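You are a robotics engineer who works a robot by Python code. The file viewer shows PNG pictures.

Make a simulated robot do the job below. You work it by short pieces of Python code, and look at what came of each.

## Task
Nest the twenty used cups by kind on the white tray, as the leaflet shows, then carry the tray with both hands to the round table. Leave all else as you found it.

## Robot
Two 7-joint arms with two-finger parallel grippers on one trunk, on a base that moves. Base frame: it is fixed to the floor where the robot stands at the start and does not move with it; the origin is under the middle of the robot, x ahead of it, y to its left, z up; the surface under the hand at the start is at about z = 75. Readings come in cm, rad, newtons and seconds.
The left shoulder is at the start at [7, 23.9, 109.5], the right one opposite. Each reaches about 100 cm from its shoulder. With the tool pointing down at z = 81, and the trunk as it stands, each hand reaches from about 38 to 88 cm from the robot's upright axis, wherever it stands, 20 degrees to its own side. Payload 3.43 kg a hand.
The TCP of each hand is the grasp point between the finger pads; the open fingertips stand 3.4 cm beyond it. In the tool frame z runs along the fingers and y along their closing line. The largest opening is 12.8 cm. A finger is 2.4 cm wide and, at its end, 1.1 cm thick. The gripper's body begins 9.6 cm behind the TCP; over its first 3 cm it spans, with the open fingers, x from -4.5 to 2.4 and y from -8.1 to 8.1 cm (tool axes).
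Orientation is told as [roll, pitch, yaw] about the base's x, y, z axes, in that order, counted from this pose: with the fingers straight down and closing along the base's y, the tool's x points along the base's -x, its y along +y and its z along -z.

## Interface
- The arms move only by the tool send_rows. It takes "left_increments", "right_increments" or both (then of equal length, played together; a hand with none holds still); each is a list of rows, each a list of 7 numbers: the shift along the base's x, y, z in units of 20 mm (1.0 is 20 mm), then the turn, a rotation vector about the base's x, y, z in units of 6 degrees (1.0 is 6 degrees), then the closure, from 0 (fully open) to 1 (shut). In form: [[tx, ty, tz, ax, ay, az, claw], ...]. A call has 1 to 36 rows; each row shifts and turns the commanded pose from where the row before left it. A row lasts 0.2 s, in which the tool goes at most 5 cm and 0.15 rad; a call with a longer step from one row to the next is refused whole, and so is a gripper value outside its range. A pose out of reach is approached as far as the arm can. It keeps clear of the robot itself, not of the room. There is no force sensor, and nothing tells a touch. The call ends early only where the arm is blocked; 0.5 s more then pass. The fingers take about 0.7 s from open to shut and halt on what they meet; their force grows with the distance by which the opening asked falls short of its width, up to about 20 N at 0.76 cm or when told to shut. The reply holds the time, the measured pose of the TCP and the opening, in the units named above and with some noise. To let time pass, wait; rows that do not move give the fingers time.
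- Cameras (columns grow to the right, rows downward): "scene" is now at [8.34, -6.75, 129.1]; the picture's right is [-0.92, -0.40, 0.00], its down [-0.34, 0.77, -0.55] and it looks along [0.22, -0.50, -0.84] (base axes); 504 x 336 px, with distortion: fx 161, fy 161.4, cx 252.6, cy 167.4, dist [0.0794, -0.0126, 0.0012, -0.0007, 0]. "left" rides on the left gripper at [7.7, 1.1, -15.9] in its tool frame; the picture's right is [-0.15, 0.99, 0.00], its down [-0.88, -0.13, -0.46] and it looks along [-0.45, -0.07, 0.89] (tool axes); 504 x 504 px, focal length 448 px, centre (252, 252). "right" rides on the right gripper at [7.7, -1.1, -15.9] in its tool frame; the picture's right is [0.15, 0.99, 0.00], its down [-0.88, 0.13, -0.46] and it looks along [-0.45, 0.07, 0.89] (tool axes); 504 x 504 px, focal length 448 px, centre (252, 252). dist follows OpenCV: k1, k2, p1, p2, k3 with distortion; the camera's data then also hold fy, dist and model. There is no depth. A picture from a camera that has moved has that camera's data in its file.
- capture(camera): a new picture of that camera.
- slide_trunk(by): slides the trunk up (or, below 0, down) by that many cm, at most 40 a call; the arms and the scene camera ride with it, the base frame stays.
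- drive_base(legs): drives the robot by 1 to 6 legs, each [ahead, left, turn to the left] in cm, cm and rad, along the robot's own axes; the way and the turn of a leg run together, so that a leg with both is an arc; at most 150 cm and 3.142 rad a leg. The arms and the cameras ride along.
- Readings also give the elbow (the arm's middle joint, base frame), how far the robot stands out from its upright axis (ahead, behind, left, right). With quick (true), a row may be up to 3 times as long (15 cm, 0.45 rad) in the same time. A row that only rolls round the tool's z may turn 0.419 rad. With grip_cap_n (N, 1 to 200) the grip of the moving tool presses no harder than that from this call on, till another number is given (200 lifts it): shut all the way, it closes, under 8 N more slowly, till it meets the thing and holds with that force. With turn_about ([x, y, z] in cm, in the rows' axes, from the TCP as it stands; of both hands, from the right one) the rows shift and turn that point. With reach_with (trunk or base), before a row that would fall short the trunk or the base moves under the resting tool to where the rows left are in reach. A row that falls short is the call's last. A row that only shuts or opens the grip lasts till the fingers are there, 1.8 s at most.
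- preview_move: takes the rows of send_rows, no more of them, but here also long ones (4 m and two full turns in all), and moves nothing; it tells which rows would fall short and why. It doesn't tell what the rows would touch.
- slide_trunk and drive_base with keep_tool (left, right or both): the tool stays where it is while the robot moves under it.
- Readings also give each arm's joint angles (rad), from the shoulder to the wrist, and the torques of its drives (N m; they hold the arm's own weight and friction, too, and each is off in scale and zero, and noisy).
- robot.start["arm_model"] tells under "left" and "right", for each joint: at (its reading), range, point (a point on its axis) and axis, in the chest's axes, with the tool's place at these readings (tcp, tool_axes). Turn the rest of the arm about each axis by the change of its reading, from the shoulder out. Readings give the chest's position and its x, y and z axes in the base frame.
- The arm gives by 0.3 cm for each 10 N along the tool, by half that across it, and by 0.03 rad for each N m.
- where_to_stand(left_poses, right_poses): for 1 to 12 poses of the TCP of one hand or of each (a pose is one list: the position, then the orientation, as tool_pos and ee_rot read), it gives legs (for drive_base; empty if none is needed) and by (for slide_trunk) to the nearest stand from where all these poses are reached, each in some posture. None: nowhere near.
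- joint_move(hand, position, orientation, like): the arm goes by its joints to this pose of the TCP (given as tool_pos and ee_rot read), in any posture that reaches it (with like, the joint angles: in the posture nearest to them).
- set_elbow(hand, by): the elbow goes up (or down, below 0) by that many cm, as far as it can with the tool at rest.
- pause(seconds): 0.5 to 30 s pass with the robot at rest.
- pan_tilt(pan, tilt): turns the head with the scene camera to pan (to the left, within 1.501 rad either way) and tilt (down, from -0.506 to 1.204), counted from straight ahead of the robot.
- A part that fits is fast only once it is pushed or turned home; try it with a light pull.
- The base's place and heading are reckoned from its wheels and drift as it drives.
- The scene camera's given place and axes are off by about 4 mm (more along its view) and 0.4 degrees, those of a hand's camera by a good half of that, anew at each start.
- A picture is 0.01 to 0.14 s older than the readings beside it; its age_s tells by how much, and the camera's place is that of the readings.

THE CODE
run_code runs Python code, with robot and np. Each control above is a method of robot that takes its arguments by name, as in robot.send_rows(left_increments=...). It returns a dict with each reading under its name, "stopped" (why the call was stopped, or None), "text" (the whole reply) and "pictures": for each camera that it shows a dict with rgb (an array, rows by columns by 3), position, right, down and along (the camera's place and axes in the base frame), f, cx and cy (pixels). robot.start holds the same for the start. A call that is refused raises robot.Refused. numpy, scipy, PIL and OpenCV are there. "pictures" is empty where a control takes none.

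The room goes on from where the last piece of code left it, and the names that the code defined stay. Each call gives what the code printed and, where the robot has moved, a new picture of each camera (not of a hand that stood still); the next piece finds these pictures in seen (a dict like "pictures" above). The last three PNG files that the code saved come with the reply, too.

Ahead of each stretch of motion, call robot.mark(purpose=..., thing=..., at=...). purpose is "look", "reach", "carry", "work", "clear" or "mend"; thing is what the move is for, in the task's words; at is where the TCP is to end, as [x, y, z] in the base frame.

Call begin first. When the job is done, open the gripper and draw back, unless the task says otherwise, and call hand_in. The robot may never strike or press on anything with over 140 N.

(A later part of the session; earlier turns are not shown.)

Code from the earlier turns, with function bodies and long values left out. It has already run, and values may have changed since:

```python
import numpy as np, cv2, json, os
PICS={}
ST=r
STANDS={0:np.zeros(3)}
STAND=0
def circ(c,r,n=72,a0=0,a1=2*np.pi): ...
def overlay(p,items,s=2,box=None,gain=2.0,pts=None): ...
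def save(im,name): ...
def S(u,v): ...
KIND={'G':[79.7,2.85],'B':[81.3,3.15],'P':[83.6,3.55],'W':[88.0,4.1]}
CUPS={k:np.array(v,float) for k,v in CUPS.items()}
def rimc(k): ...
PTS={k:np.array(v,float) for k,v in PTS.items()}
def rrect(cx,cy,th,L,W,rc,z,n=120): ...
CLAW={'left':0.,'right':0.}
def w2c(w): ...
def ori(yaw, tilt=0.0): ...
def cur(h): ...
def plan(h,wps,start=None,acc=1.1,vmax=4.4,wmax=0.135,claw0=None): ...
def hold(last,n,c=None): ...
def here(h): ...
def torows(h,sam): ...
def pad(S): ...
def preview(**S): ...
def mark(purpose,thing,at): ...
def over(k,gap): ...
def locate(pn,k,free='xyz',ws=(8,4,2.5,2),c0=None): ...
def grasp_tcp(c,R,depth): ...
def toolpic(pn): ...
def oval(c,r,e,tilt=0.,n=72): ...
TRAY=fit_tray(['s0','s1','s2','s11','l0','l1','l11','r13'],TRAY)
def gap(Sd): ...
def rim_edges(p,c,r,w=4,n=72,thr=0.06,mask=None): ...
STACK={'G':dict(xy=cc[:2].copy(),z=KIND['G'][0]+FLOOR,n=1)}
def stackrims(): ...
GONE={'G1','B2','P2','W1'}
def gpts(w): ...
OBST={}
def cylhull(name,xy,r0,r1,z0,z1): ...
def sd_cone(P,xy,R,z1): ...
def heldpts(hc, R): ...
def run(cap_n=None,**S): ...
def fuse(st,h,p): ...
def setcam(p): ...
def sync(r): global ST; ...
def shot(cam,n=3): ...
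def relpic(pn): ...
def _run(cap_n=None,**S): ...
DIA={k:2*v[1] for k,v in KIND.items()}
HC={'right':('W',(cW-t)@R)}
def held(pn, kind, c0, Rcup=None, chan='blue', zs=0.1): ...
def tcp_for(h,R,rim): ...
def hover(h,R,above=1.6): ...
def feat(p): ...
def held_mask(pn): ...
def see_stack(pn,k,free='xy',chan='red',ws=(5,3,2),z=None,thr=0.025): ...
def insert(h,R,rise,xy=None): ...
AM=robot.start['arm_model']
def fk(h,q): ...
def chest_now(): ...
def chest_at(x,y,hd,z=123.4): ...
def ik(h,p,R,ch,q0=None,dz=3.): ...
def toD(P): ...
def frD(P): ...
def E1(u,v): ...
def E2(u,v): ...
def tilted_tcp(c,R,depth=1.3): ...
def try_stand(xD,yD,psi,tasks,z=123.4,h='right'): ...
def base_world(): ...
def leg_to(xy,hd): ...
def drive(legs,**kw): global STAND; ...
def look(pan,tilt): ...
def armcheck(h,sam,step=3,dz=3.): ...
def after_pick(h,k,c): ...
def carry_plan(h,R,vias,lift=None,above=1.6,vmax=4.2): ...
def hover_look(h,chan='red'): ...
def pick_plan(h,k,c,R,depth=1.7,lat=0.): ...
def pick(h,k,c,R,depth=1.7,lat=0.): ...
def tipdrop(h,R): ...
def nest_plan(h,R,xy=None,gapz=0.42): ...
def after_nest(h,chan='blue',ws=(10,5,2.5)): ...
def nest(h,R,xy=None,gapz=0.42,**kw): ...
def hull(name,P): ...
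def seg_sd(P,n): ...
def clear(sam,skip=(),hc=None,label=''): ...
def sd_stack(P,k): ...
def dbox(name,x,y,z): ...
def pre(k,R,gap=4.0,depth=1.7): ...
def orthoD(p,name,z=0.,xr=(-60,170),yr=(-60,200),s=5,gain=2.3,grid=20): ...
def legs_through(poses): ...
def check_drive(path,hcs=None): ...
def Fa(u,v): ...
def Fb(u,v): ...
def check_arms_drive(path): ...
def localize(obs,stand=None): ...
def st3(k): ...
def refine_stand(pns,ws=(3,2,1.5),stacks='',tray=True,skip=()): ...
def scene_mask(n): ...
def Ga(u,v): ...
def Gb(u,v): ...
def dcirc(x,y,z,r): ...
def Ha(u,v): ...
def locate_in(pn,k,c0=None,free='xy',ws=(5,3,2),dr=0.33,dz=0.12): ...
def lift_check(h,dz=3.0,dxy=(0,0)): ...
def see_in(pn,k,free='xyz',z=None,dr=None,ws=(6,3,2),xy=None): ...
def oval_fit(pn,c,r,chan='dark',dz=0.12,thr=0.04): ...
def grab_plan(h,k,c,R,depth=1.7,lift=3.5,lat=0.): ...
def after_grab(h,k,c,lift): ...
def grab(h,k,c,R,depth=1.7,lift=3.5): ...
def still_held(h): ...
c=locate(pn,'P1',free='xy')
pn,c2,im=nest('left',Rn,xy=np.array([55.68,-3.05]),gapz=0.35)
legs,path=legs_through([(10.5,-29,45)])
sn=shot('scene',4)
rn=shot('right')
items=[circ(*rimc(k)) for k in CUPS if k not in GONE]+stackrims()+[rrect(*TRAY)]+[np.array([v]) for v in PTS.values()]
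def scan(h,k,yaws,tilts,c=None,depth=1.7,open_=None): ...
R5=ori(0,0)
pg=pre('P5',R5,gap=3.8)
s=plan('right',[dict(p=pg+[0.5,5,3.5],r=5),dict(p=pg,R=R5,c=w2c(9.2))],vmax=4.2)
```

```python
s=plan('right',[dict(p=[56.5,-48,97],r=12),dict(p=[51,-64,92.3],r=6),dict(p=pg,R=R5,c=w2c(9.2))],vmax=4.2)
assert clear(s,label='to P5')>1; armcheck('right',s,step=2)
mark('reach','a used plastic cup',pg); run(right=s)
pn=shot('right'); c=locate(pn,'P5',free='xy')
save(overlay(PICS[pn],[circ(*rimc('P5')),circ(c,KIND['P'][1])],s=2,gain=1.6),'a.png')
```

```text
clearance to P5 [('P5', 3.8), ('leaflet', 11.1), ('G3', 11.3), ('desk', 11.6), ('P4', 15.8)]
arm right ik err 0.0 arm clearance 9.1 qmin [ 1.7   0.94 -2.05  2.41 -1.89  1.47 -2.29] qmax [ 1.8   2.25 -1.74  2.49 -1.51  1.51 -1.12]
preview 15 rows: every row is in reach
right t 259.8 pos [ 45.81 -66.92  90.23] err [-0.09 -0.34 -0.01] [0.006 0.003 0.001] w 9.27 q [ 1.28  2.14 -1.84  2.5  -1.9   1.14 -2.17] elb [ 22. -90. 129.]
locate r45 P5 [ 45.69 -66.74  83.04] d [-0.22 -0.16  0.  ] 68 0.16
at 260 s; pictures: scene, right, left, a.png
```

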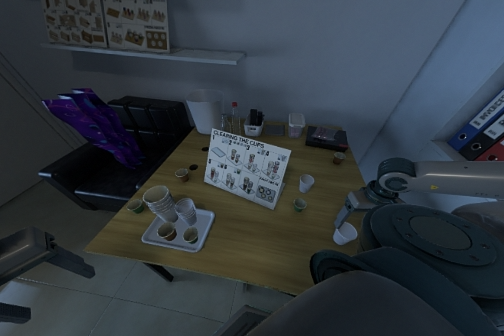

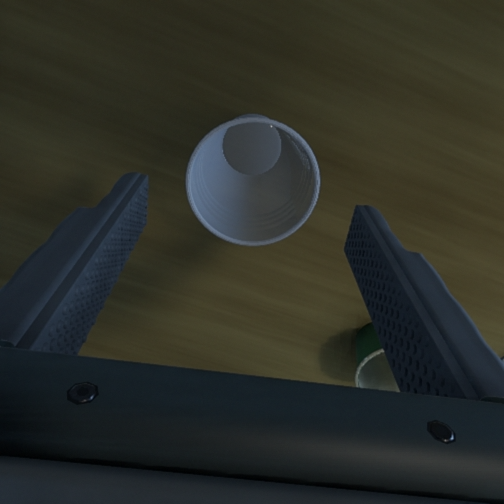

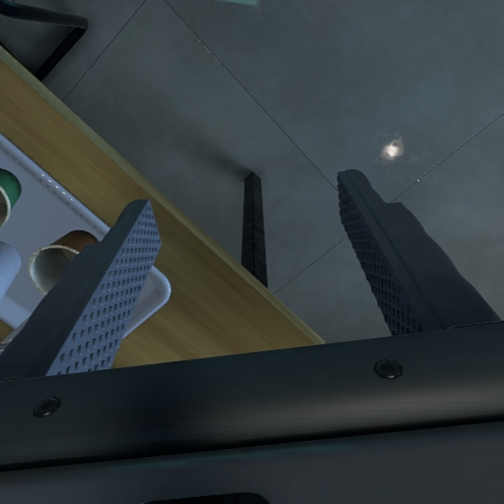

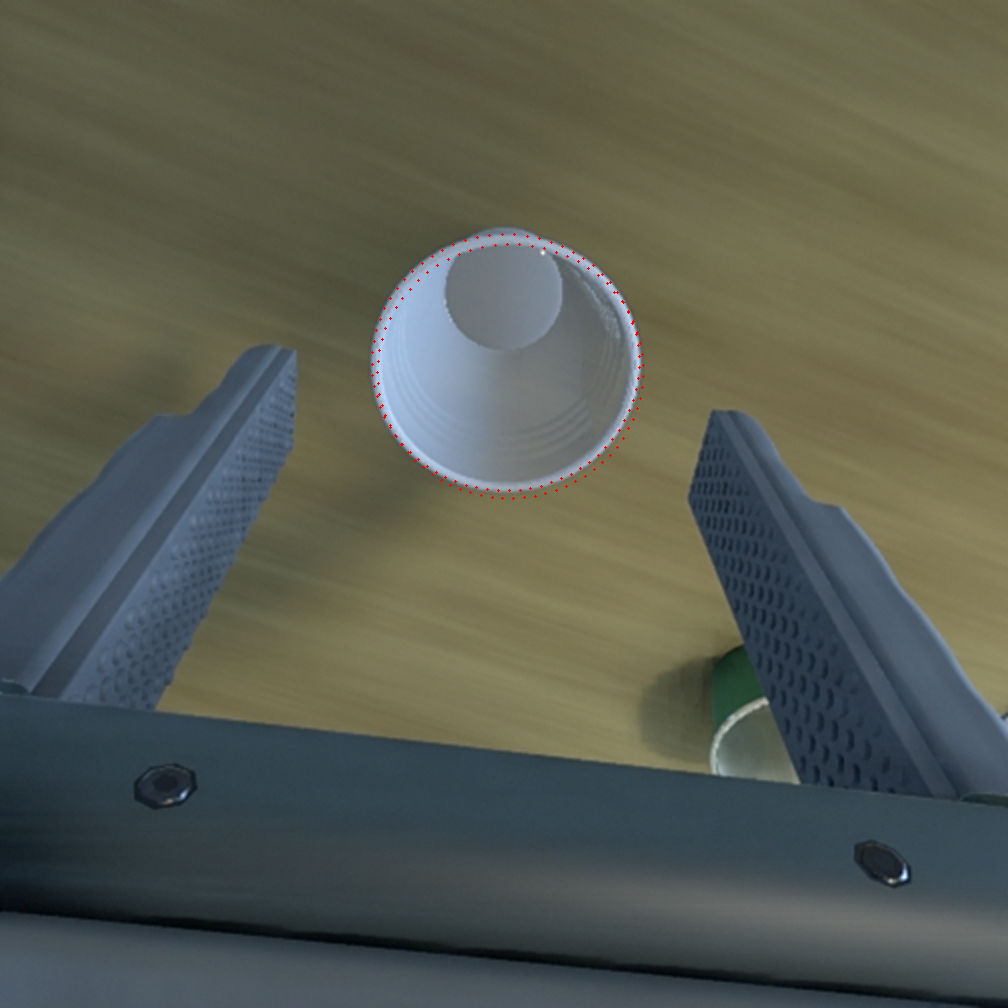

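```python
CUPS['P5']=c[:2].copy()
pn=grab('right','P5',c,R5,depth=1.7)
for yaw in (40,50,60,70,80):
    R=ori(yaw,0); pl=tcp_for('right',R,np.r_[STACK['P']['xy'],STACK['P']['z']+tipdrop('right',R)+0.35])
    q,e,pts=ik('right',pl,R,chest_now(),np.array(ST['right_joint angles']),3.)
    print(yaw,'q7',round(q[6],2),end=' '); clear([(pl+[0,0,z],R,w2c(8.3)) for z in (0,2,4,6,8)],skip=('sP',),hc=None)
Rn=ori(62,0); p1=cur('right')[0]; hv=hover('right',Rn)
s=plan('right',[dict(p=p1+[3,-0.5,3.5],r=3),dict(p=[57,-50,97],r=12),dict(p=[55,-22,hv[2]+1],r=12),dict(p=hv+[0,0,0.6],r=2),dict(p=hv,R=Rn)],vmax=4.2)
clear(s,hc=HC['right'],label='carry'); armcheck('right',s,step=2); r=preview(right=s)
```

```text
clearance pick [('P5', 0.7), ('desk', 6.1), ('G3', 13.3), ('leaflet', 20.1), ('P4', 21.7)]
preview 13 rows: every row is in reach
right t 264.2 pos [ 45.73 -66.61  88.18] err [ 0.04  0.13 -0.05] [-0.003  0.001  0.   ] w 6.6 q [ 1.29  2.1  -1.92  2.48 -1.98  1.11 -2.12] elb [ 23. -90. 128.]
held r46 P [0.   0.03 1.74 3.48] 56 0.1
from pre-grasp [ 0.04 -0.12  1.65]
width 6.6 asked 5.56
40 q7 -1.94 clearance  [('sW', 1.7), ('sB', 6.9), ('sG', 8.9), ('desk', 12.8), ('leaflet', 20.3)]
50 q7 -2.12 clearance  [('sW', 2.6), ('sB', 6.8), ('sG', 8.6), ('desk', 12.8), ('leaflet', 20.2)]
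60 q7 -2.29 clearance  [('sW', 3.3), ('sB', 6.8), ('sG', 8.3), ('desk', 12.8), ('leaflet', 20.3)]
70 q7 -2.47 clearance  [('sW', 4.1), ('sB', 6.9), ('sG', 8.1), ('desk', 12.8), ('leaflet', 20.2)]
80 q7 -2.64 clearance  [('sW', 4.8), ('sB', 7.0), ('sG', 8.0), ('desk', 12.8), ('leaflet', 20.2)]
clearance carry [('sP', 1.4), ('sW', 2.3), ('desk', 3.8), ('G3', 6.3), ('leaflet', 6.9)]
arm right ik err 0.0 arm clearance 8.9 qmin [ 1.62  0.35 -2.12  1.71 -1.94  1.48 -2.32] qmax [ 1.85  2.24 -1.67  2.48 -1.53  1.51 -1.96]
preview 22 rows: every row is in reach
at 264 s; pictures: scene, right
```

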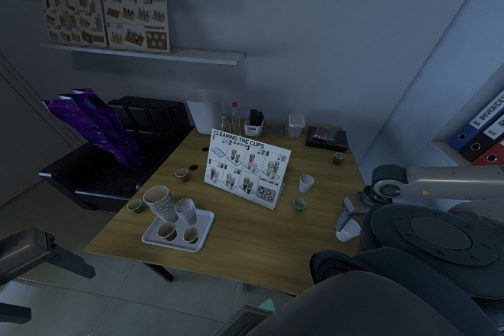

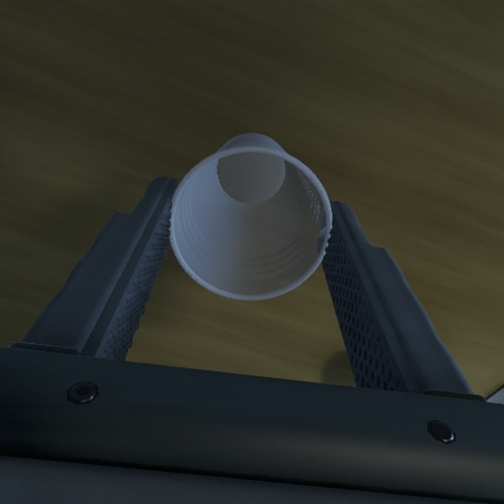

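```python
mark('carry','a plastic cup to its stack',s[-1][0]); run(right=s); still_held('right')
pn,c2=hover_look('right')
cG=see_stack(pn,'G',chan='blue'); cB=see_stack(pn,'B',chan='blue'); cW=see_stack(pn,'W',chan='blue')
```

```text
preview 22 rows: every row is in reach
right t 269.8 pos [55.86 -3.01 98.81] err [ 0.1   0.06 -0.02] [ 0.004 -0.005 -0.008] w 6.6 q [ 1.48  0.36 -1.49  1.74 -1.66  1.63 -2.29] elb [ 60. -37. 121.]
stack r47 P [55.97 -2.85 87.65] d [0.23 0.21 0.  ] 29 0.38
stack r47 G [47.77 -5.57 79.88] d [0.17 0.15 0.  ] 38 0.39
stack r47 B [49.81  3.88 81.05] d [0.21 0.03 0.  ] 28 0.44
stack r47 W [57.83  6.41 93.2 ] d [0.38 0.38 0.  ] 22 0.3
at 270 s; pictures: scene, right, a.png
```

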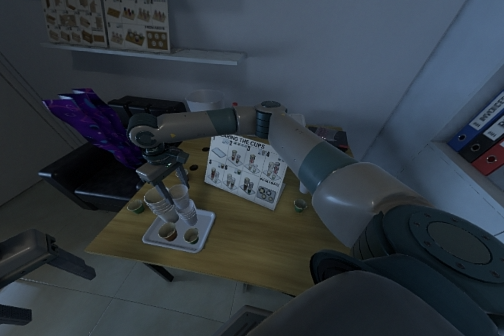

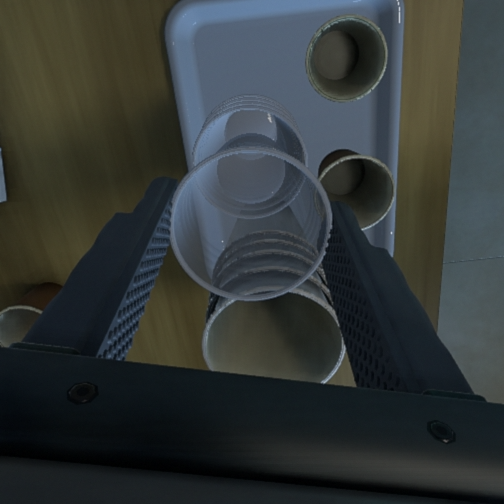

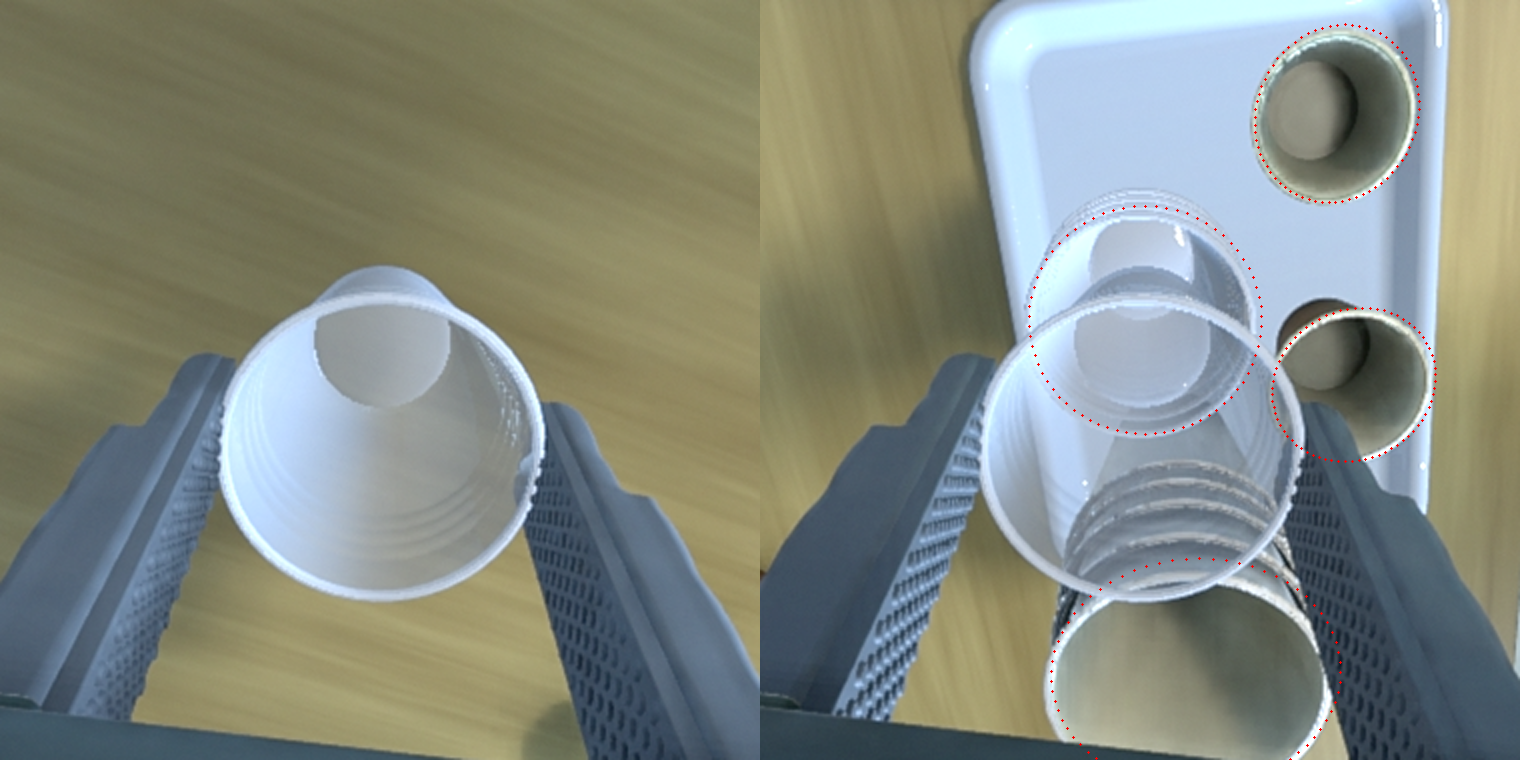

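```python
STANDS[STAND][:2]-=np.array([0.2,0.15])
c2=see_stack(pn,'P'); cG=see_stack(pn,'G',chan='blue')
pn,c2,im=nest('right',Rn,gapz=0.35)
z0=87.65
cs=[circ(np.r_[STACK['P']['xy'],z],KIND['P'][1]) for z in (z0,z0+1.45)]
save(np.hstack([overlay(PICS[pn],[],s=4,box=(160,120,345,305),gain=1.5),overlay(PICS[pn],cs,s=4,box=(160,120,345,305),gain=1.5)]),'a.png')
```

```text
stack r47 P [55.77 -3.   87.65] d [0.03 0.06 0.  ] 29 0.38
stack r47 G [47.56 -5.71 79.88] d [-0.04  0.01  0.  ] 34 0.36
clearance nest [('sW', 1.5), ('sG', 4.0), ('sB', 4.0), ('desk', 6.6), ('leaflet', 20.1)]
preview 9 rows: every row is in reach
right t 271.9 pos [55.68 -3.23 91.48] err [-0.08 -0.16  0.08] [0.    0.005 0.   ] w 8.18 q [ 1.39  0.36 -1.55  1.7  -1.75  1.55 -2.32] elb [ 60. -37. 117.]
stack r48 P [55.8  -2.97 88.72] d [ 0.06  0.09 -0.38] 46 0.36
rise 1.07
at 272 s; pictures: scene, right, a.png
```

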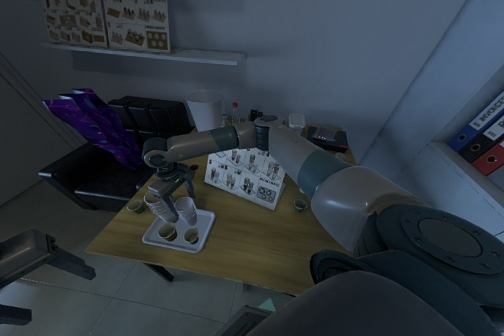

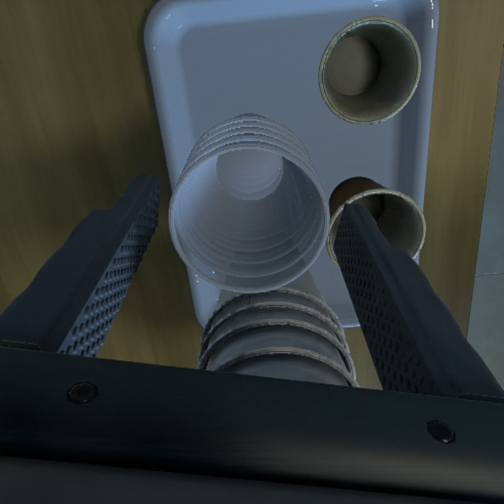

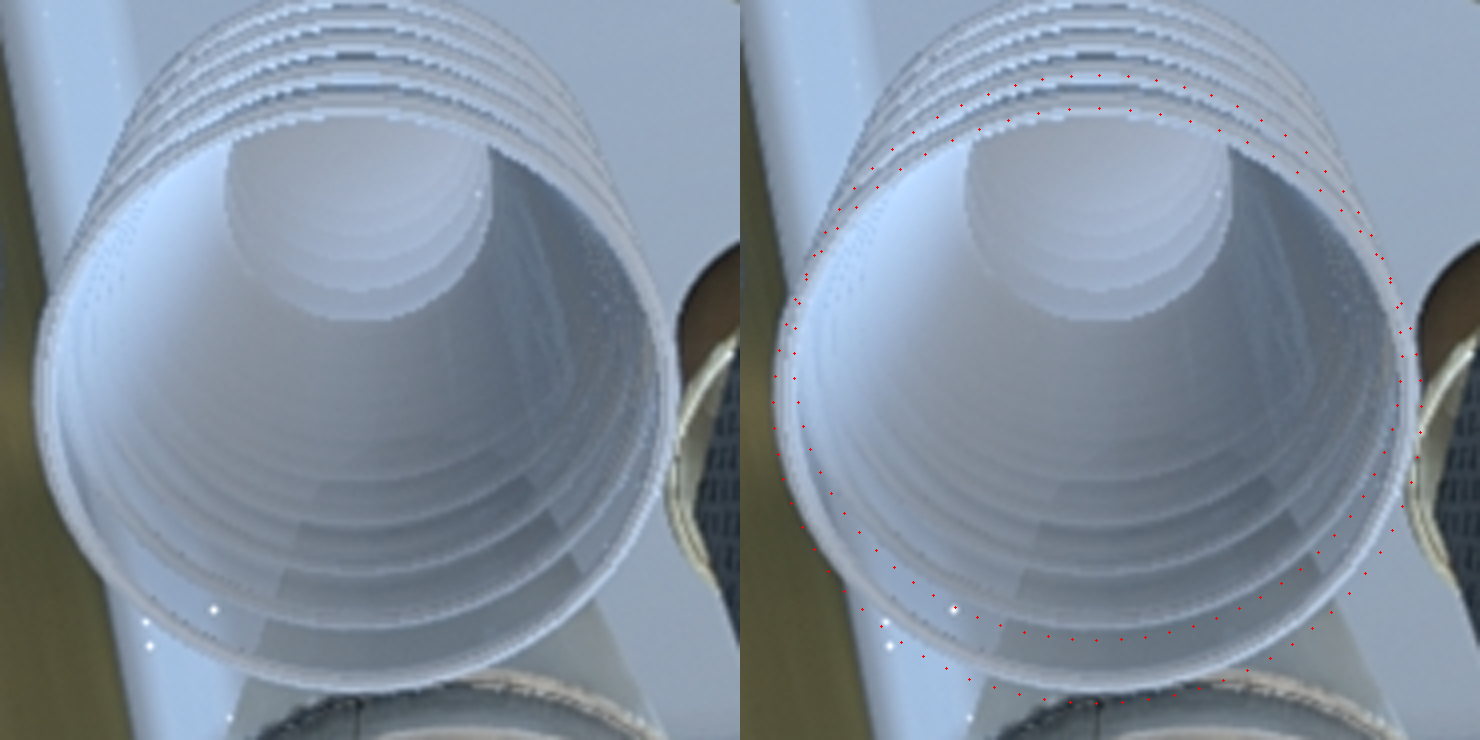

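```python
STACK['P']['z']=88.9
R4=ori(-14,0); p0=cur('right')[0]; pg=pre('P4',R4,gap=3.8)+[-0.3,-0.5,0]
s=plan('right',[dict(p=p0+[-0.2,-0.8,4.2],r=2.5,R=Rn,c=CLAW['right']),dict(p=[54.5,-25,96.5],r=12),dict(p=[58,-56,95],r=10),dict(p=[68,-61,92],r=3,R=R4),dict(p=pg,R=R4,c=w2c(9.0))],vmax=4.2)
assert clear(s,label='to P4',skip=('sP',))>2.0; clear(s[:6]); armcheck('right',s,step=2)
mark('reach','a used plastic cup',pg); run(right=s)
pn=shot('right'); c=locate(pn,'P4',free='xy')
save(overlay(PICS[pn],[circ(*rimc('P4')),circ(c,KIND['P'][1]),np.linspace(PTS['BR'],PTS['TR'],30)],s=2,gain=1.6),'a.png')
```

```text
clearance to P4 [('leaflet', 3.5), ('P4', 3.7), ('sW', 3.7), ('sB', 7.5), ('sG', 8.8)]
clearance  [('sP', 0.6), ('sW', 3.7), ('sB', 7.5), ('sG', 8.8), ('desk', 13.4)]
arm right ik err 0.0 arm clearance 6.7 qmin [ 1.39  0.36 -2.56  1.69 -1.74  1.28 -2.32] qmax [ 2.42  1.73 -1.56  2.4  -1.64  1.49 -1.78]
preview 22 rows: every row is in reach
right t 277.6 pos [ 72.06 -59.63  90.32] err [0.08 0.05 0.09] [-0.004  0.003  0.005] w 8.91 q [ 1.22  1.57 -1.48  1.86 -1.65  1.33 -2.04] elb [ 44. -82. 123.]
locate r49 P4 [ 72.   -59.51  83.04] d [-0.28 -0.33  0.  ] 65 0.26
at 278 s; pictures: scene, right, a.png
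```

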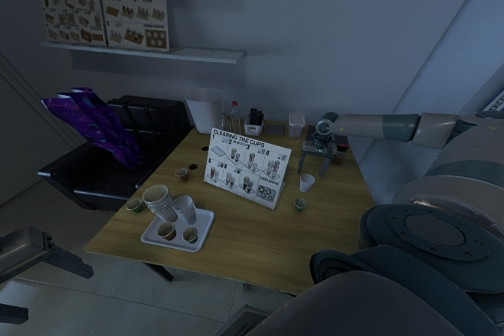

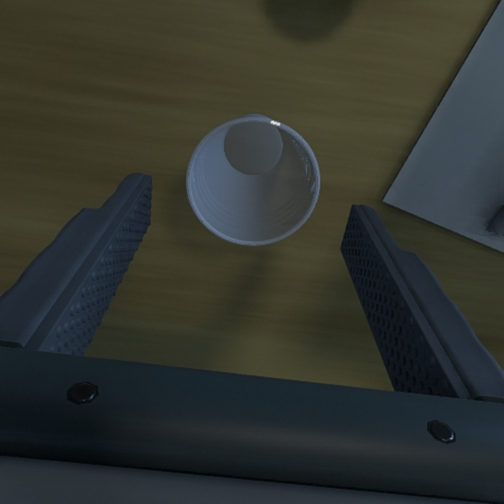

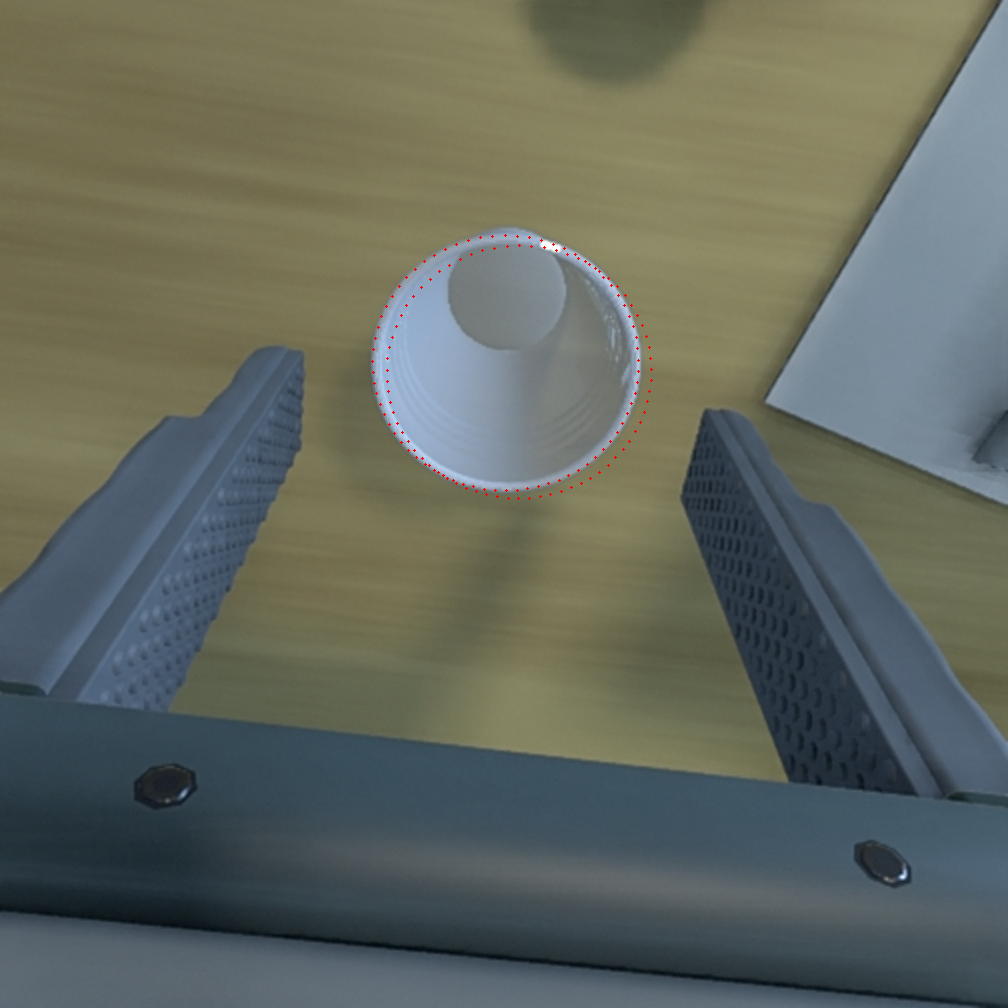

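```python
CUPS['P4']=c[:2].copy()
pn=grab('right','P4',c,R4,depth=1.7)
Rn=ori(62,0); p1=cur('right')[0]; hv=hover('right',Rn)
s=plan('right',[dict(p=p1+[-2,-0.8,4.5],r=3,R=R4),dict(p=[57,-55,96.5],r=10),dict(p=[54.5,-24,hv[2]+1],r=12),dict(p=hv+[0,0,0.6],r=2),dict(p=hv,R=Rn)],vmax=4.2)
assert clear(s,hc=HC['right'],label='carry')>1.0; armcheck('right',s,step=2)
mark('carry','a plastic cup to its stack',s[-1][0]); run(right=s); still_held('right')
pn,c2=hover_look('right'); cG=see_stack(pn,'G',chan='blue')
```

```text
clearance pick [('P4', 0.7), ('leaflet', 3.0), ('desk', 6.1), ('G3', 8.5), ('B4', 22.9)]
preview 13 rows: every row is in reach
right t 281.9 pos [ 71.94 -59.64  88.09] err [-0.06 -0.13 -0.14] [0.003 0.001 0.001] w 6.64 q [ 1.16  1.56 -1.48  1.85 -1.66  1.27 -2.03] elb [ 44. -82. 122.]
held r50 P [0.04 0.02 1.59 3.47] 56 0.1
from pre-grasp [-0.03  0.14  1.56]
width 6.64 asked 5.56
clearance carry [('sP', 1.4), ('sW', 2.4), ('leaflet', 3.6), ('desk', 4.0), ('G3', 5.3)]
arm right ik err 0.0 arm clearance 8.2 qmin [-0.07  0.35 -1.86  1.7  -1.7   1.34 -2.32] qmax [ 1.76  1.69 -0.17  2.43 -1.49  1.5  -1.77]
preview 21 rows: every row is in reach
right t 287.4 pos [ 55.89  -2.9  100.  ] err [0.11 0.14 0.07] [ 0.001  0.001 -0.001] w 6.64 q [ 1.51  0.36 -1.47  1.72 -1.62  1.66 -2.31] elb [ 61. -37. 121.]
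stack r51 P [55.77 -3.05 88.9 ] d [0.03 0.01 0.  ] 32 0.44
stack r51 G [47.58 -5.82 79.88] d [-0.02 -0.1   0.  ] 40 0.4
at 287 s; pictures: scene, right, a.png
```

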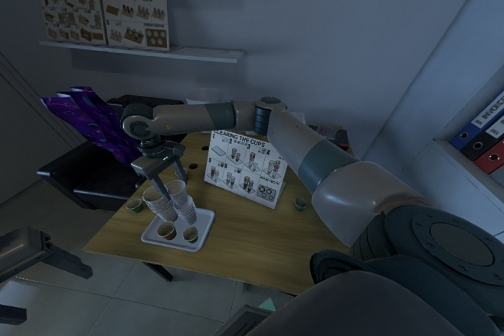

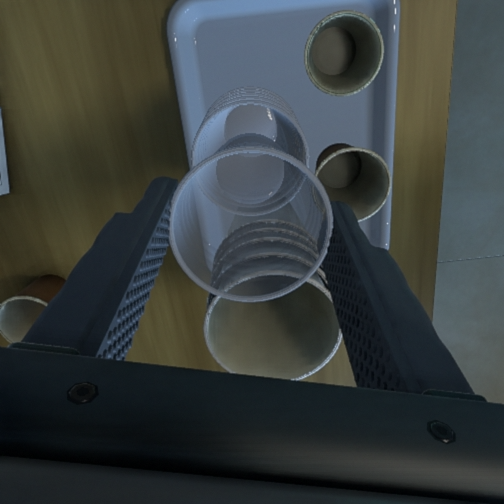

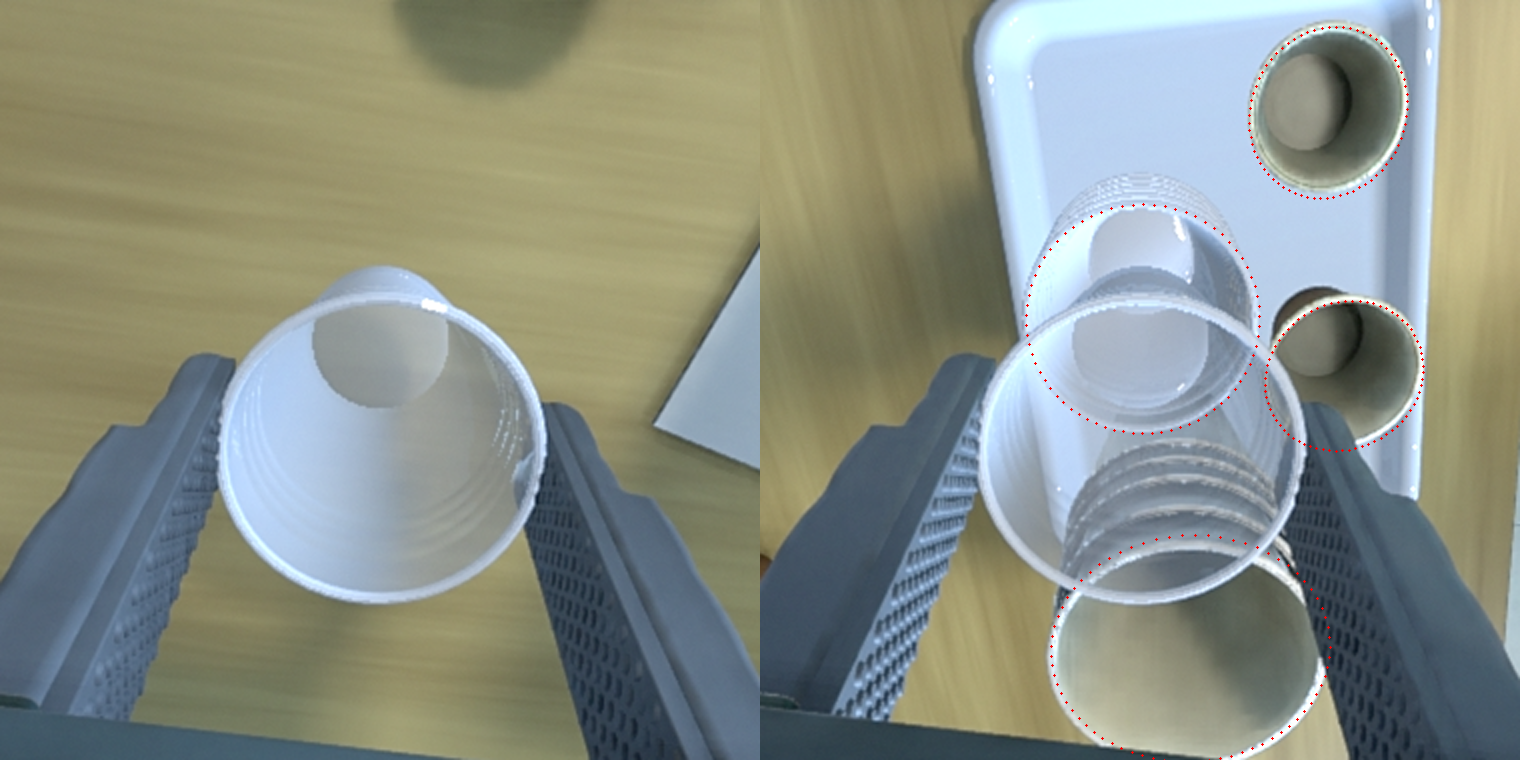

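```python
pn,c2,im=nest('right',Rn,gapz=0.35)
z0=88.9
cs=[circ(np.r_[STACK['P']['xy'],z],KIND['P'][1]) for z in (z0,z0+1.45)]
save(np.hstack([overlay(PICS[pn],[],s=4,box=(160,100,345,305),gain=1.5),overlay(PICS[pn],cs,s=4,box=(160,100,345,305),gain=1.5)]),'a.png')
scan('right','B3',(-20,-30,-40),(20,25,30))
scan('right','B4',(0,-15,-30,-45),(5,10,15,20))
```

```text
clearance nest [('sW', 1.5), ('sB', 4.4), ('sG', 4.8), ('desk', 8.0), ('leaflet', 20.8)]
preview 9 rows: every row is in reach
right t 289.5 pos [55.73 -3.05 92.49] err [-0.05 -0.01 -0.16] [-0.003 -0.004 -0.004] w 8.23 q [ 1.41  0.36 -1.53  1.71 -1.73  1.58 -2.31] elb [ 60. -37. 117.]
stack r52 P [55.9  -2.97 90.02] d [ 0.16  0.09 -0.33] 52 0.43
rise 1.12
B3 -20 20 wr 75.1 e 0.01 arm 17.5 q7 -2.92 q6 0.94 clearance  [('case', 12.1), ('box', 19.1), ('leaflet', 21.5), ('B4', 28.9), ('G3', 31.0)]
B3 -30 20 wr 75.0 e 0.01 arm 17.2 q7 -2.69 q6 0.99 clearance  [('case', 11.2), ('box', 18.2), ('leaflet', 19.1), ('B4', 28.2), ('G3', 30.6)]
B3 -40 20 wr 75.2 e 0.01 arm 16.6 q7 -2.48 q6 1.0 clearance  [('case', 10.5), ('box', 17.4), ('leaflet', 18.9), ('B4', 27.8), ('G3', 30.9)]
B3 -20 25 wr 73.4 e 0.01 arm 19.5 q7 -2.77 q6 0.82 clearance  [('case', 12.0), ('box', 19.0), ('leaflet', 21.6), ('B4', 28.7), ('G3', 29.7)]
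B3 -30 25 wr 73.3 e 0.01 arm 19.0 q7 -2.51 q6 0.87 clearance  [('case', 11.1), ('box', 18.1), ('leaflet', 19.0), ('B4', 27.8), ('G3', 29.3)]
B3 -40 25 wr 73.5 e 0.0 arm 17.3 q7 -2.3 q6 0.94 clearance  [('case', 10.4), ('leaflet', 17.2), ('box', 17.7), ('B4', 27.2), ('G3', 29.5)]
B3 -20 30 wr 71.8 e 0.0 arm 19.8 q7 -2.61 q6 0.7 clearance  [('case', 11.9), ('box', 18.9), ('leaflet', 20.7), ('G3', 28.4), ('B4', 28.5)]
B3 -30 30 wr 71.7 e 0.0 arm 17.7 q7 -2.34 q6 0.79 clearance  [('case', 11.1), ('box', 18.1), ('leaflet', 19.0), ('B4', 27.4), ('G3', 27.7)]
B3 -40 30 wr 72.0 e 0.0 arm 17.1 q7 -2.12 q6 0.86 clearance  [('case', 10.3), ('leaflet', 15.7), ('box', 17.7), ('B4', 26.7), ('G3', 27.8)]
B4 0 5 wr 76.6 e 0.0 arm 2.2 q7 -2.98 q6 1.34 clearance  [('leaflet', 8.8), ('case', 14.1), ('holder', 17.3), ('box', 19.7), ('G4', 21.9)]
B4 -15 5 wr 76.7 e 0.0 arm 2.5 q7 -2.72 q6 1.33 clearance  [('leaflet', 8.7), ('case', 14.6), ('holder', 17.9), ('box', 20.9), ('G4', 21.3)]
B4 -30 5 wr 76.9 e 0.11 arm 2.8 q7 -2.48 q6 1.26 clearance  [('leaflet', 9.0), ('case', 15.3), ('holder', 16.1), ('box', 19.1), ('G4', 21.1)]
B4 -45 5 wr 77.3 e 0.34 arm 2.7 q7 -2.21 q6 1.27 clearance  [('leaflet', 8.6), ('holder', 14.6), ('case', 16.4), ('box', 17.6), ('G4', 21.1)]
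B4 0 10 wr 74.6 e 0.0 arm 2.1 q7 -2.76 q6 1.28 clearance  [('leaflet', 7.5), ('case', 14.2), ('holder', 18.3), ('box', 20.7), ('G4', 21.9)]
B4 -15 10 wr 74.7 e 0.0 arm 1.8 q7 -2.49 q6 1.3 clearance  [('leaflet', 7.3), ('case', 15.6), ('holder', 19.0), ('G4', 21.4), ('box', 22.0)]
B4 -30 10 wr 75.2 e 0.0 arm 1.6 q7 -2.24 q6 1.33 clearance  [('leaflet', 7.6), ('case', 16.3), ('holder', 17.1), ('box', 20.1), ('G4', 21.2)]
B4 -45 10 wr 75.9 e 0.0 arm 1.4 q7 -2.03 q6 1.36 clearance  [('leaflet', 7.2), ('holder', 15.4), ('case', 17.2), ('box', 18.4), ('G4', 21.0)]
B4 0 15 wr 72.6 e 0.0 arm 2.5 q7 -2.63 q6 1.2 clearance  [('leaflet', 6.0), ('case', 14.7), ('holder', 18.9), ('box', 21.7), ('G4', 21.8)]
B4 -15 15 wr 72.9 e 0.0 arm 1.9 q7 -2.34 q6 1.23 clearance  [('leaflet', 5.6), ('case', 16.4), ('holder', 20.0), ('G4', 21.4), ('box', 23.0)]
B4 -30 15 wr 73.6 e 0.0 arm 1.1 q7 -2.1 q6 1.3 clearance  [('leaflet', 5.9), ('case', 17.3), ('holder', 18.1), ('box', 21.1), ('G4', 21.2)]
B4 -45 15 wr 74.6 e 0.0 arm 0.6 q7 -1.89 q6 1.36 clearance  [('leaflet', 5.7), ('holder', 16.3), ('case', 18.0), ('box', 19.3), ('G4', 21.0)]
B4 0 20 wr 70.7 e 0.01 arm 2.5 q7 -2.51 q6 1.12 clearance  [('leaflet', 4.4), ('case', 15.0), ('holder', 19.0), ('G4', 21.7), ('box', 22.0)]
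B4 -15 20 wr 71.1 e 0.0 arm 1.0 q7 -2.26 q6 1.24 clearance  [('leaflet', 3.9), ('case', 16.3), ('holder', 19.9), ('G4', 21.4), ('box', 22.9)]
B4 -30 20 wr 72.0 e 0.0 arm 0.7 q7 -1.97 q6 1.26 clearance  [('leaflet', 4.1), ('case', 17.5), ('holder', 18.6), ('G4', 21.2), ('box', 21.6)]
B4 -45 20 wr 73.5 e 0.0 arm -0.5 q7 -1.8 q6 1.37 clearance  [('leaflet', 4.0), ('holder', 17.2), ('case', 18.5), ('box', 20.2), ('G4', 21.0)]
at 290 s; pictures: scene, right, a.png
```

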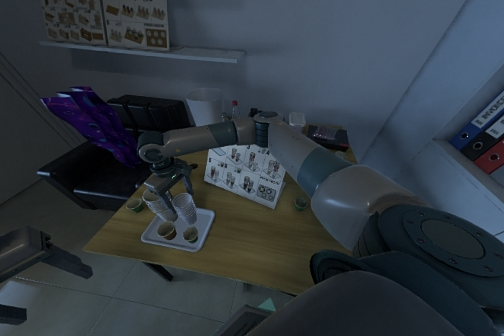

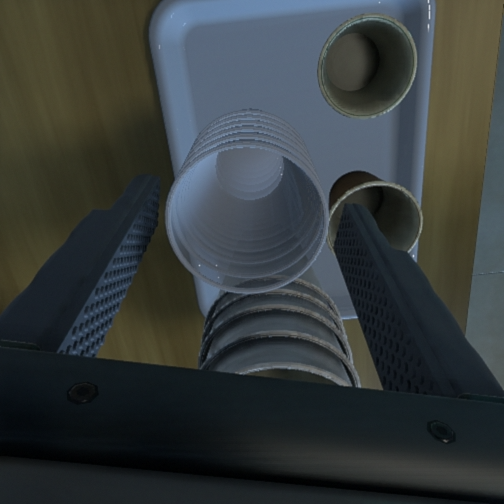

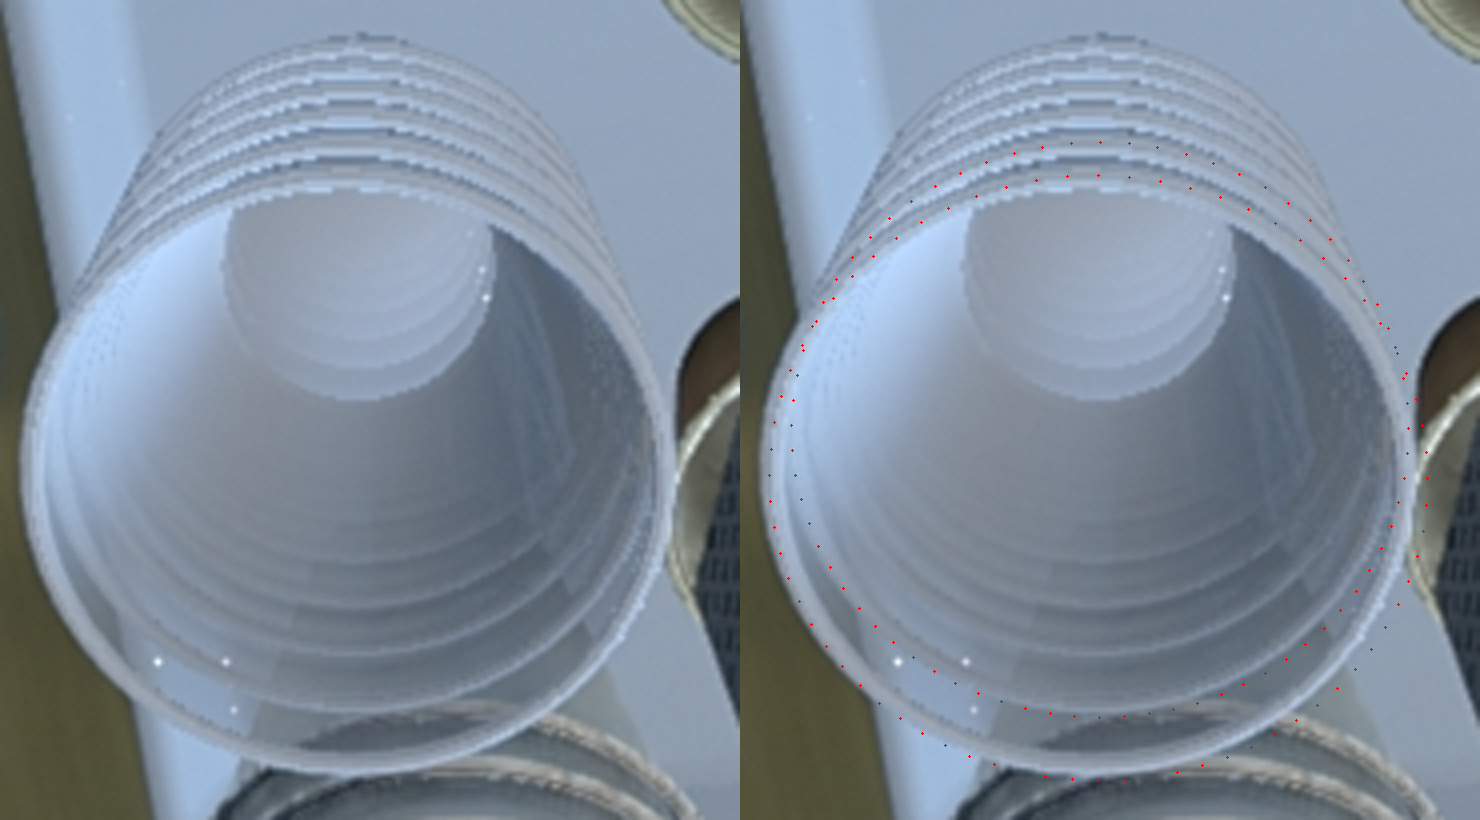

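```python
STACK['P']['z']=90.2; STACK['P']['xy']=np.array([55.82,-3.05])
from scipy.spatial import HalfspaceIntersection, ConvexHull
E=OBST['leaflet']; hs=HalfspaceIntersection(E,np.array([78,-27,82.])); print(np.unique(np.round(hs.intersections,1),axis=0))
HCs=HC['right']; HC['right']=('B',np.array([0,0,1.7]))
for tl in (0,10,15,22):
  for yaw in (-10,0,10,20,30,40):
    R=ori(yaw,tl); pl=tcp_for('right',R,np.r_[STACK['B']['xy'],STACK['B']['z']+tipdrop('right',R)+0.35])
    print(tl,yaw,round(tipdrop('right',R),2),end=' '); clear([(pl+[0,0,z],R,w2c(7.55)) for z in (0,2,4,6)],skip=('sB','desk'),hc=None)
HC['right']=HCs
```

```text
[[ 59.8 -41.1  75.4]
 [ 73.4 -48.2 101.8]
 [ 77.4 -50.6  75.4]
 [ 79.6  -4.   75.1]
 [ 92.1 -11.  101.9]
 [ 97.2 -13.4  75.1]]
0 -10 1.7 clearance  [('sW', 1.1), ('sG', 2.4), ('sP', 2.6), ('G2', 15.6), ('B1', 27.0)]
0 0 1.7 clearance  [('sW', 1.1), ('sP', 1.7), ('sG', 2.3), ('G2', 15.9), ('leaflet', 26.5)]
0 10 1.7 clearance  [('sP', 0.9), ('sW', 1.1), ('sG', 2.4), ('G2', 16.4), ('leaflet', 26.0)]
0 20 1.7 clearance  [('sP', 0.4), ('sW', 1.1), ('sG', 2.7), ('G2', 17.0), ('leaflet', 25.6)]
0 30 1.7 clearance  [('sP', 0.2), ('sW', 1.1), ('sG', 3.3), ('G2', 17.8), ('leaflet', 25.3)]
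0 40 1.7 clearance  [('sP', 0.3), ('sW', 1.1), ('sG', 4.0), ('G2', 18.6), ('leaflet', 25.1)]
10 -10 1.88 clearance  [('sW', 1.6), ('sP', 2.4), ('sG', 2.5), ('G2', 15.5), ('B1', 26.7)]
10 0 1.88 clearance  [('sP', 1.6), ('sW', 2.2), ('sG', 2.4), ('G2', 15.8), ('leaflet', 26.5)]
10 10 1.88 clearance  [('sP', 1.0), ('sW', 2.3), ('sG', 2.5), ('G2', 16.2), ('leaflet', 26.0)]
10 20 1.88 clearance  [('sP', 0.5), ('sW', 2.3), ('sG', 2.9), ('G2', 16.8), ('leaflet', 25.6)]
10 30 1.88 clearance  [('sP', 0.2), ('sW', 2.2), ('sG', 3.5), ('G2', 17.5), ('leaflet', 25.4)]
10 40 1.88 clearance  [('sP', 0.3), ('sW', 1.7), ('sG', 4.2), ('G2', 18.3), ('leaflet', 25.2)]
15 -10 1.95 clearance  [('sW', 1.5), ('sP', 2.3), ('sG', 2.5), ('G2', 15.5), ('B1', 26.6)]
15 0 1.95 clearance  [('sP', 1.5), ('sW', 2.2), ('sG', 2.4), ('G2', 15.8), ('leaflet', 26.5)]
15 10 1.95 clearance  [('sP', 1.0), ('sG', 2.6), ('sW', 2.9), ('G2', 16.2), ('leaflet', 26.0)]
15 20 1.95 clearance  [('sP', 0.7), ('sW', 3.0), ('sG', 3.1), ('G2', 16.8), ('leaflet', 25.6)]
15 30 1.95 clearance  [('sP', 0.3), ('sW', 2.3), ('sG', 3.7), ('G2', 17.5), ('leaflet', 25.4)]
15 40 1.95 clearance  [('sP', 0.3), ('sW', 1.6), ('sG', 4.4), ('G2', 18.2), ('leaflet', 25.3)]
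22 -10 2.03 clearance  [('sW', 1.3), ('sP', 2.1), ('sG', 2.4), ('G2', 15.5), ('B1', 26.5)]
22 0 2.03 clearance  [('sP', 1.4), ('sW', 2.0), ('sG', 2.5), ('G2', 15.7), ('leaflet', 26.5)]
22 10 2.03 clearance  [('sP', 0.8), ('sG', 2.7), ('sW', 2.8), ('G2', 16.1), ('leaflet', 26.1)]
22 20 2.03 clearance  [('sP', 0.6), ('sW', 2.8), ('sG', 3.2), ('G2', 16.7), ('leaflet', 25.7)]
22 30 2.03 clearance  [('sP', 0.4), ('sW', 2.1), ('sG', 3.9), ('G2', 17.3), ('leaflet', 25.5)]
22 40 2.03 clearance  [('sP', 0.3), ('sW', 1.4), ('sG', 4.6), ('G2', 18.1), ('B1', 25.2)]
at 290 s; pictures: none, as the robot has not moved
```

```python
R3=ori(-30,23); p0=cur('right')[0]; pg=pre('B3',R3,gap=3.5)
s=plan('right',[dict(p=p0+[-0.2,-0.8,4.2],r=2.5,R=Rn,c=CLAW['right']),dict(p=[55,-25,97.5],r=12),dict(p=[60,-60,96],r=14,R=ori(-5,4)),dict(p=pg+[-7,3,3],r=5),dict(p=pg,R=R3,c=w2c(8.5))],vmax=4.3)
assert clear(s,label='to B3',skip=('sP',))>2.0; clear(s[:6]); armcheck('right',s,step=2)
mark('reach','a used brown cup',pg); run(right=s)
pn=shot('right'); c=locate(pn,'B3',free='xy',ws=(14,8,4,2.5,2))
save(overlay(PICS[pn],[circ(*rimc('B3')),circ(c,KIND['B'][1])],s=2,gain=1.6),'a.png')
```

```text
clearance to B3 [('B3', 3.2), ('sW', 3.6), ('leaflet', 7.5), ('sB', 8.4), ('desk', 8.6)]
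clearance  [('sP', 0.6), ('sW', 3.6), ('sB', 8.4), ('sG', 9.8), ('desk', 14.4)]
arm right ik err 0.0 arm clearance 7.5 qmin [ 0.53  0.36 -2.56  0.83 -2.06  0.93 -2.6 ] qmax [ 2.27  1.82 -0.4   2.42 -1.59  1.49 -1.75]
preview 29 rows: every row is in reach
right t 296.6 pos [ 93.41 -85.63  87.51] err [-0.21 -0.04  0.09] [-0.006 -0.004  0.006] w 8.44 q [ 1.21  1.4  -1.6   0.88 -1.62  0.89 -2.49] elb [ 49. -78. 120.]
locate r53 B3 [ 93.52 -86.46  80.66] d [-0.67 -0.54  0.  ] 40 0.33
at 297 s; pictures: scene, right, a.png
```

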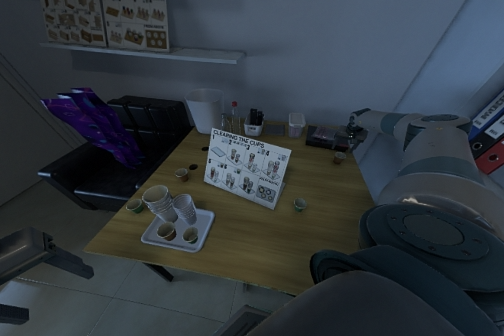

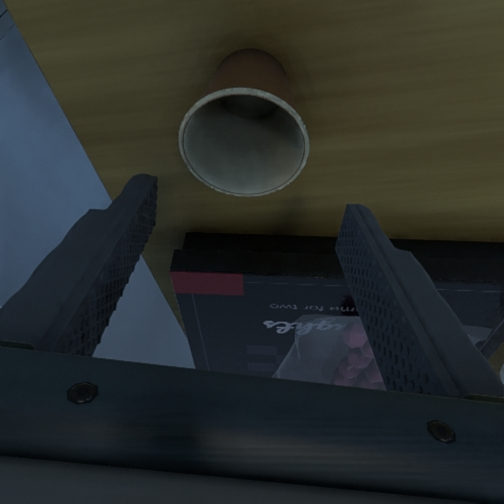

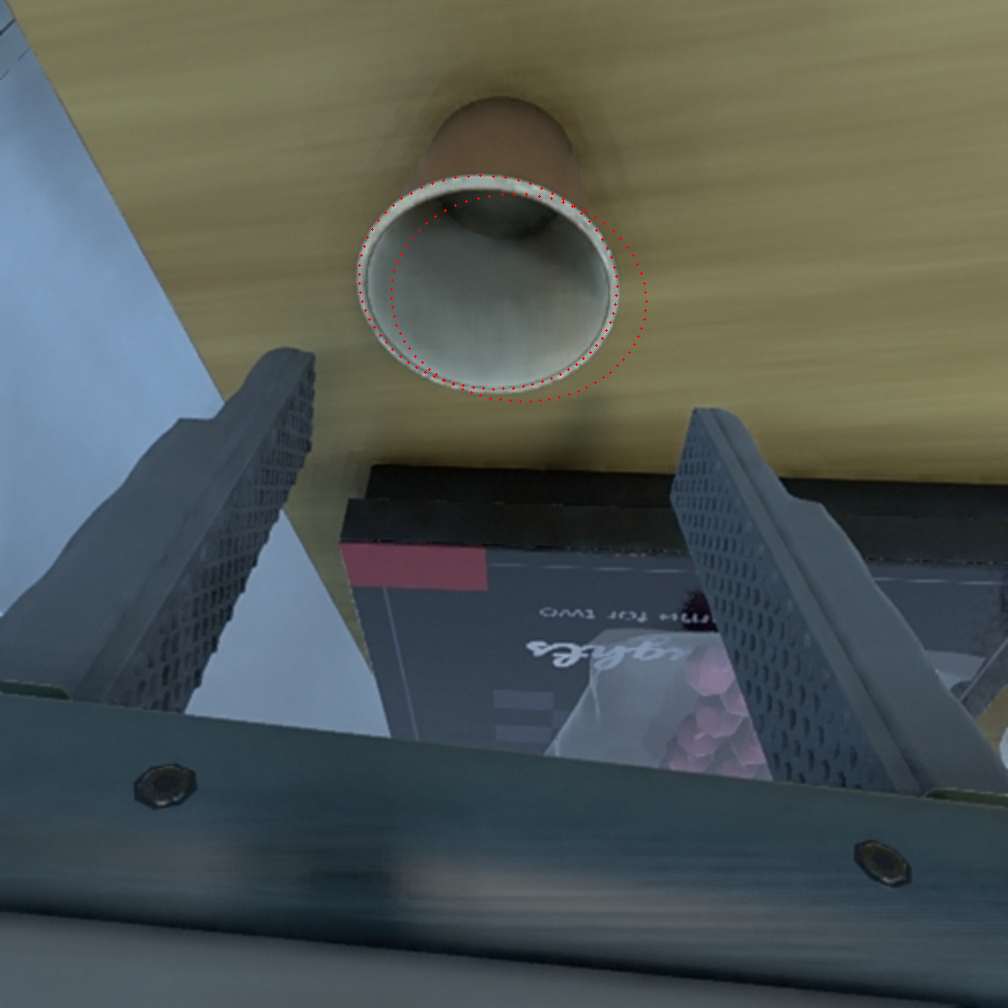

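```python
c1=locate(pn,'B3',free='xyz',c0=c,ws=(4,3,2)); c3=locate_in(pn,'B3',c0=c,free='xyz',dr=0.27)
save(overlay(PICS[pn],[circ(c,KIND['B'][1]),circ(c1,KIND['B'][1])],s=6,gain=1.6,box=(165,35,325,210)),'a.png')
```

```text
locate r53 B3 [ 93.38 -86.38  80.97] d [-0.14  0.08  0.31] 72 0.36
inner r53 B3 [ 93.14 -86.26  81.33] 2.9 69 0.35
at 297 s; pictures: a.png
```

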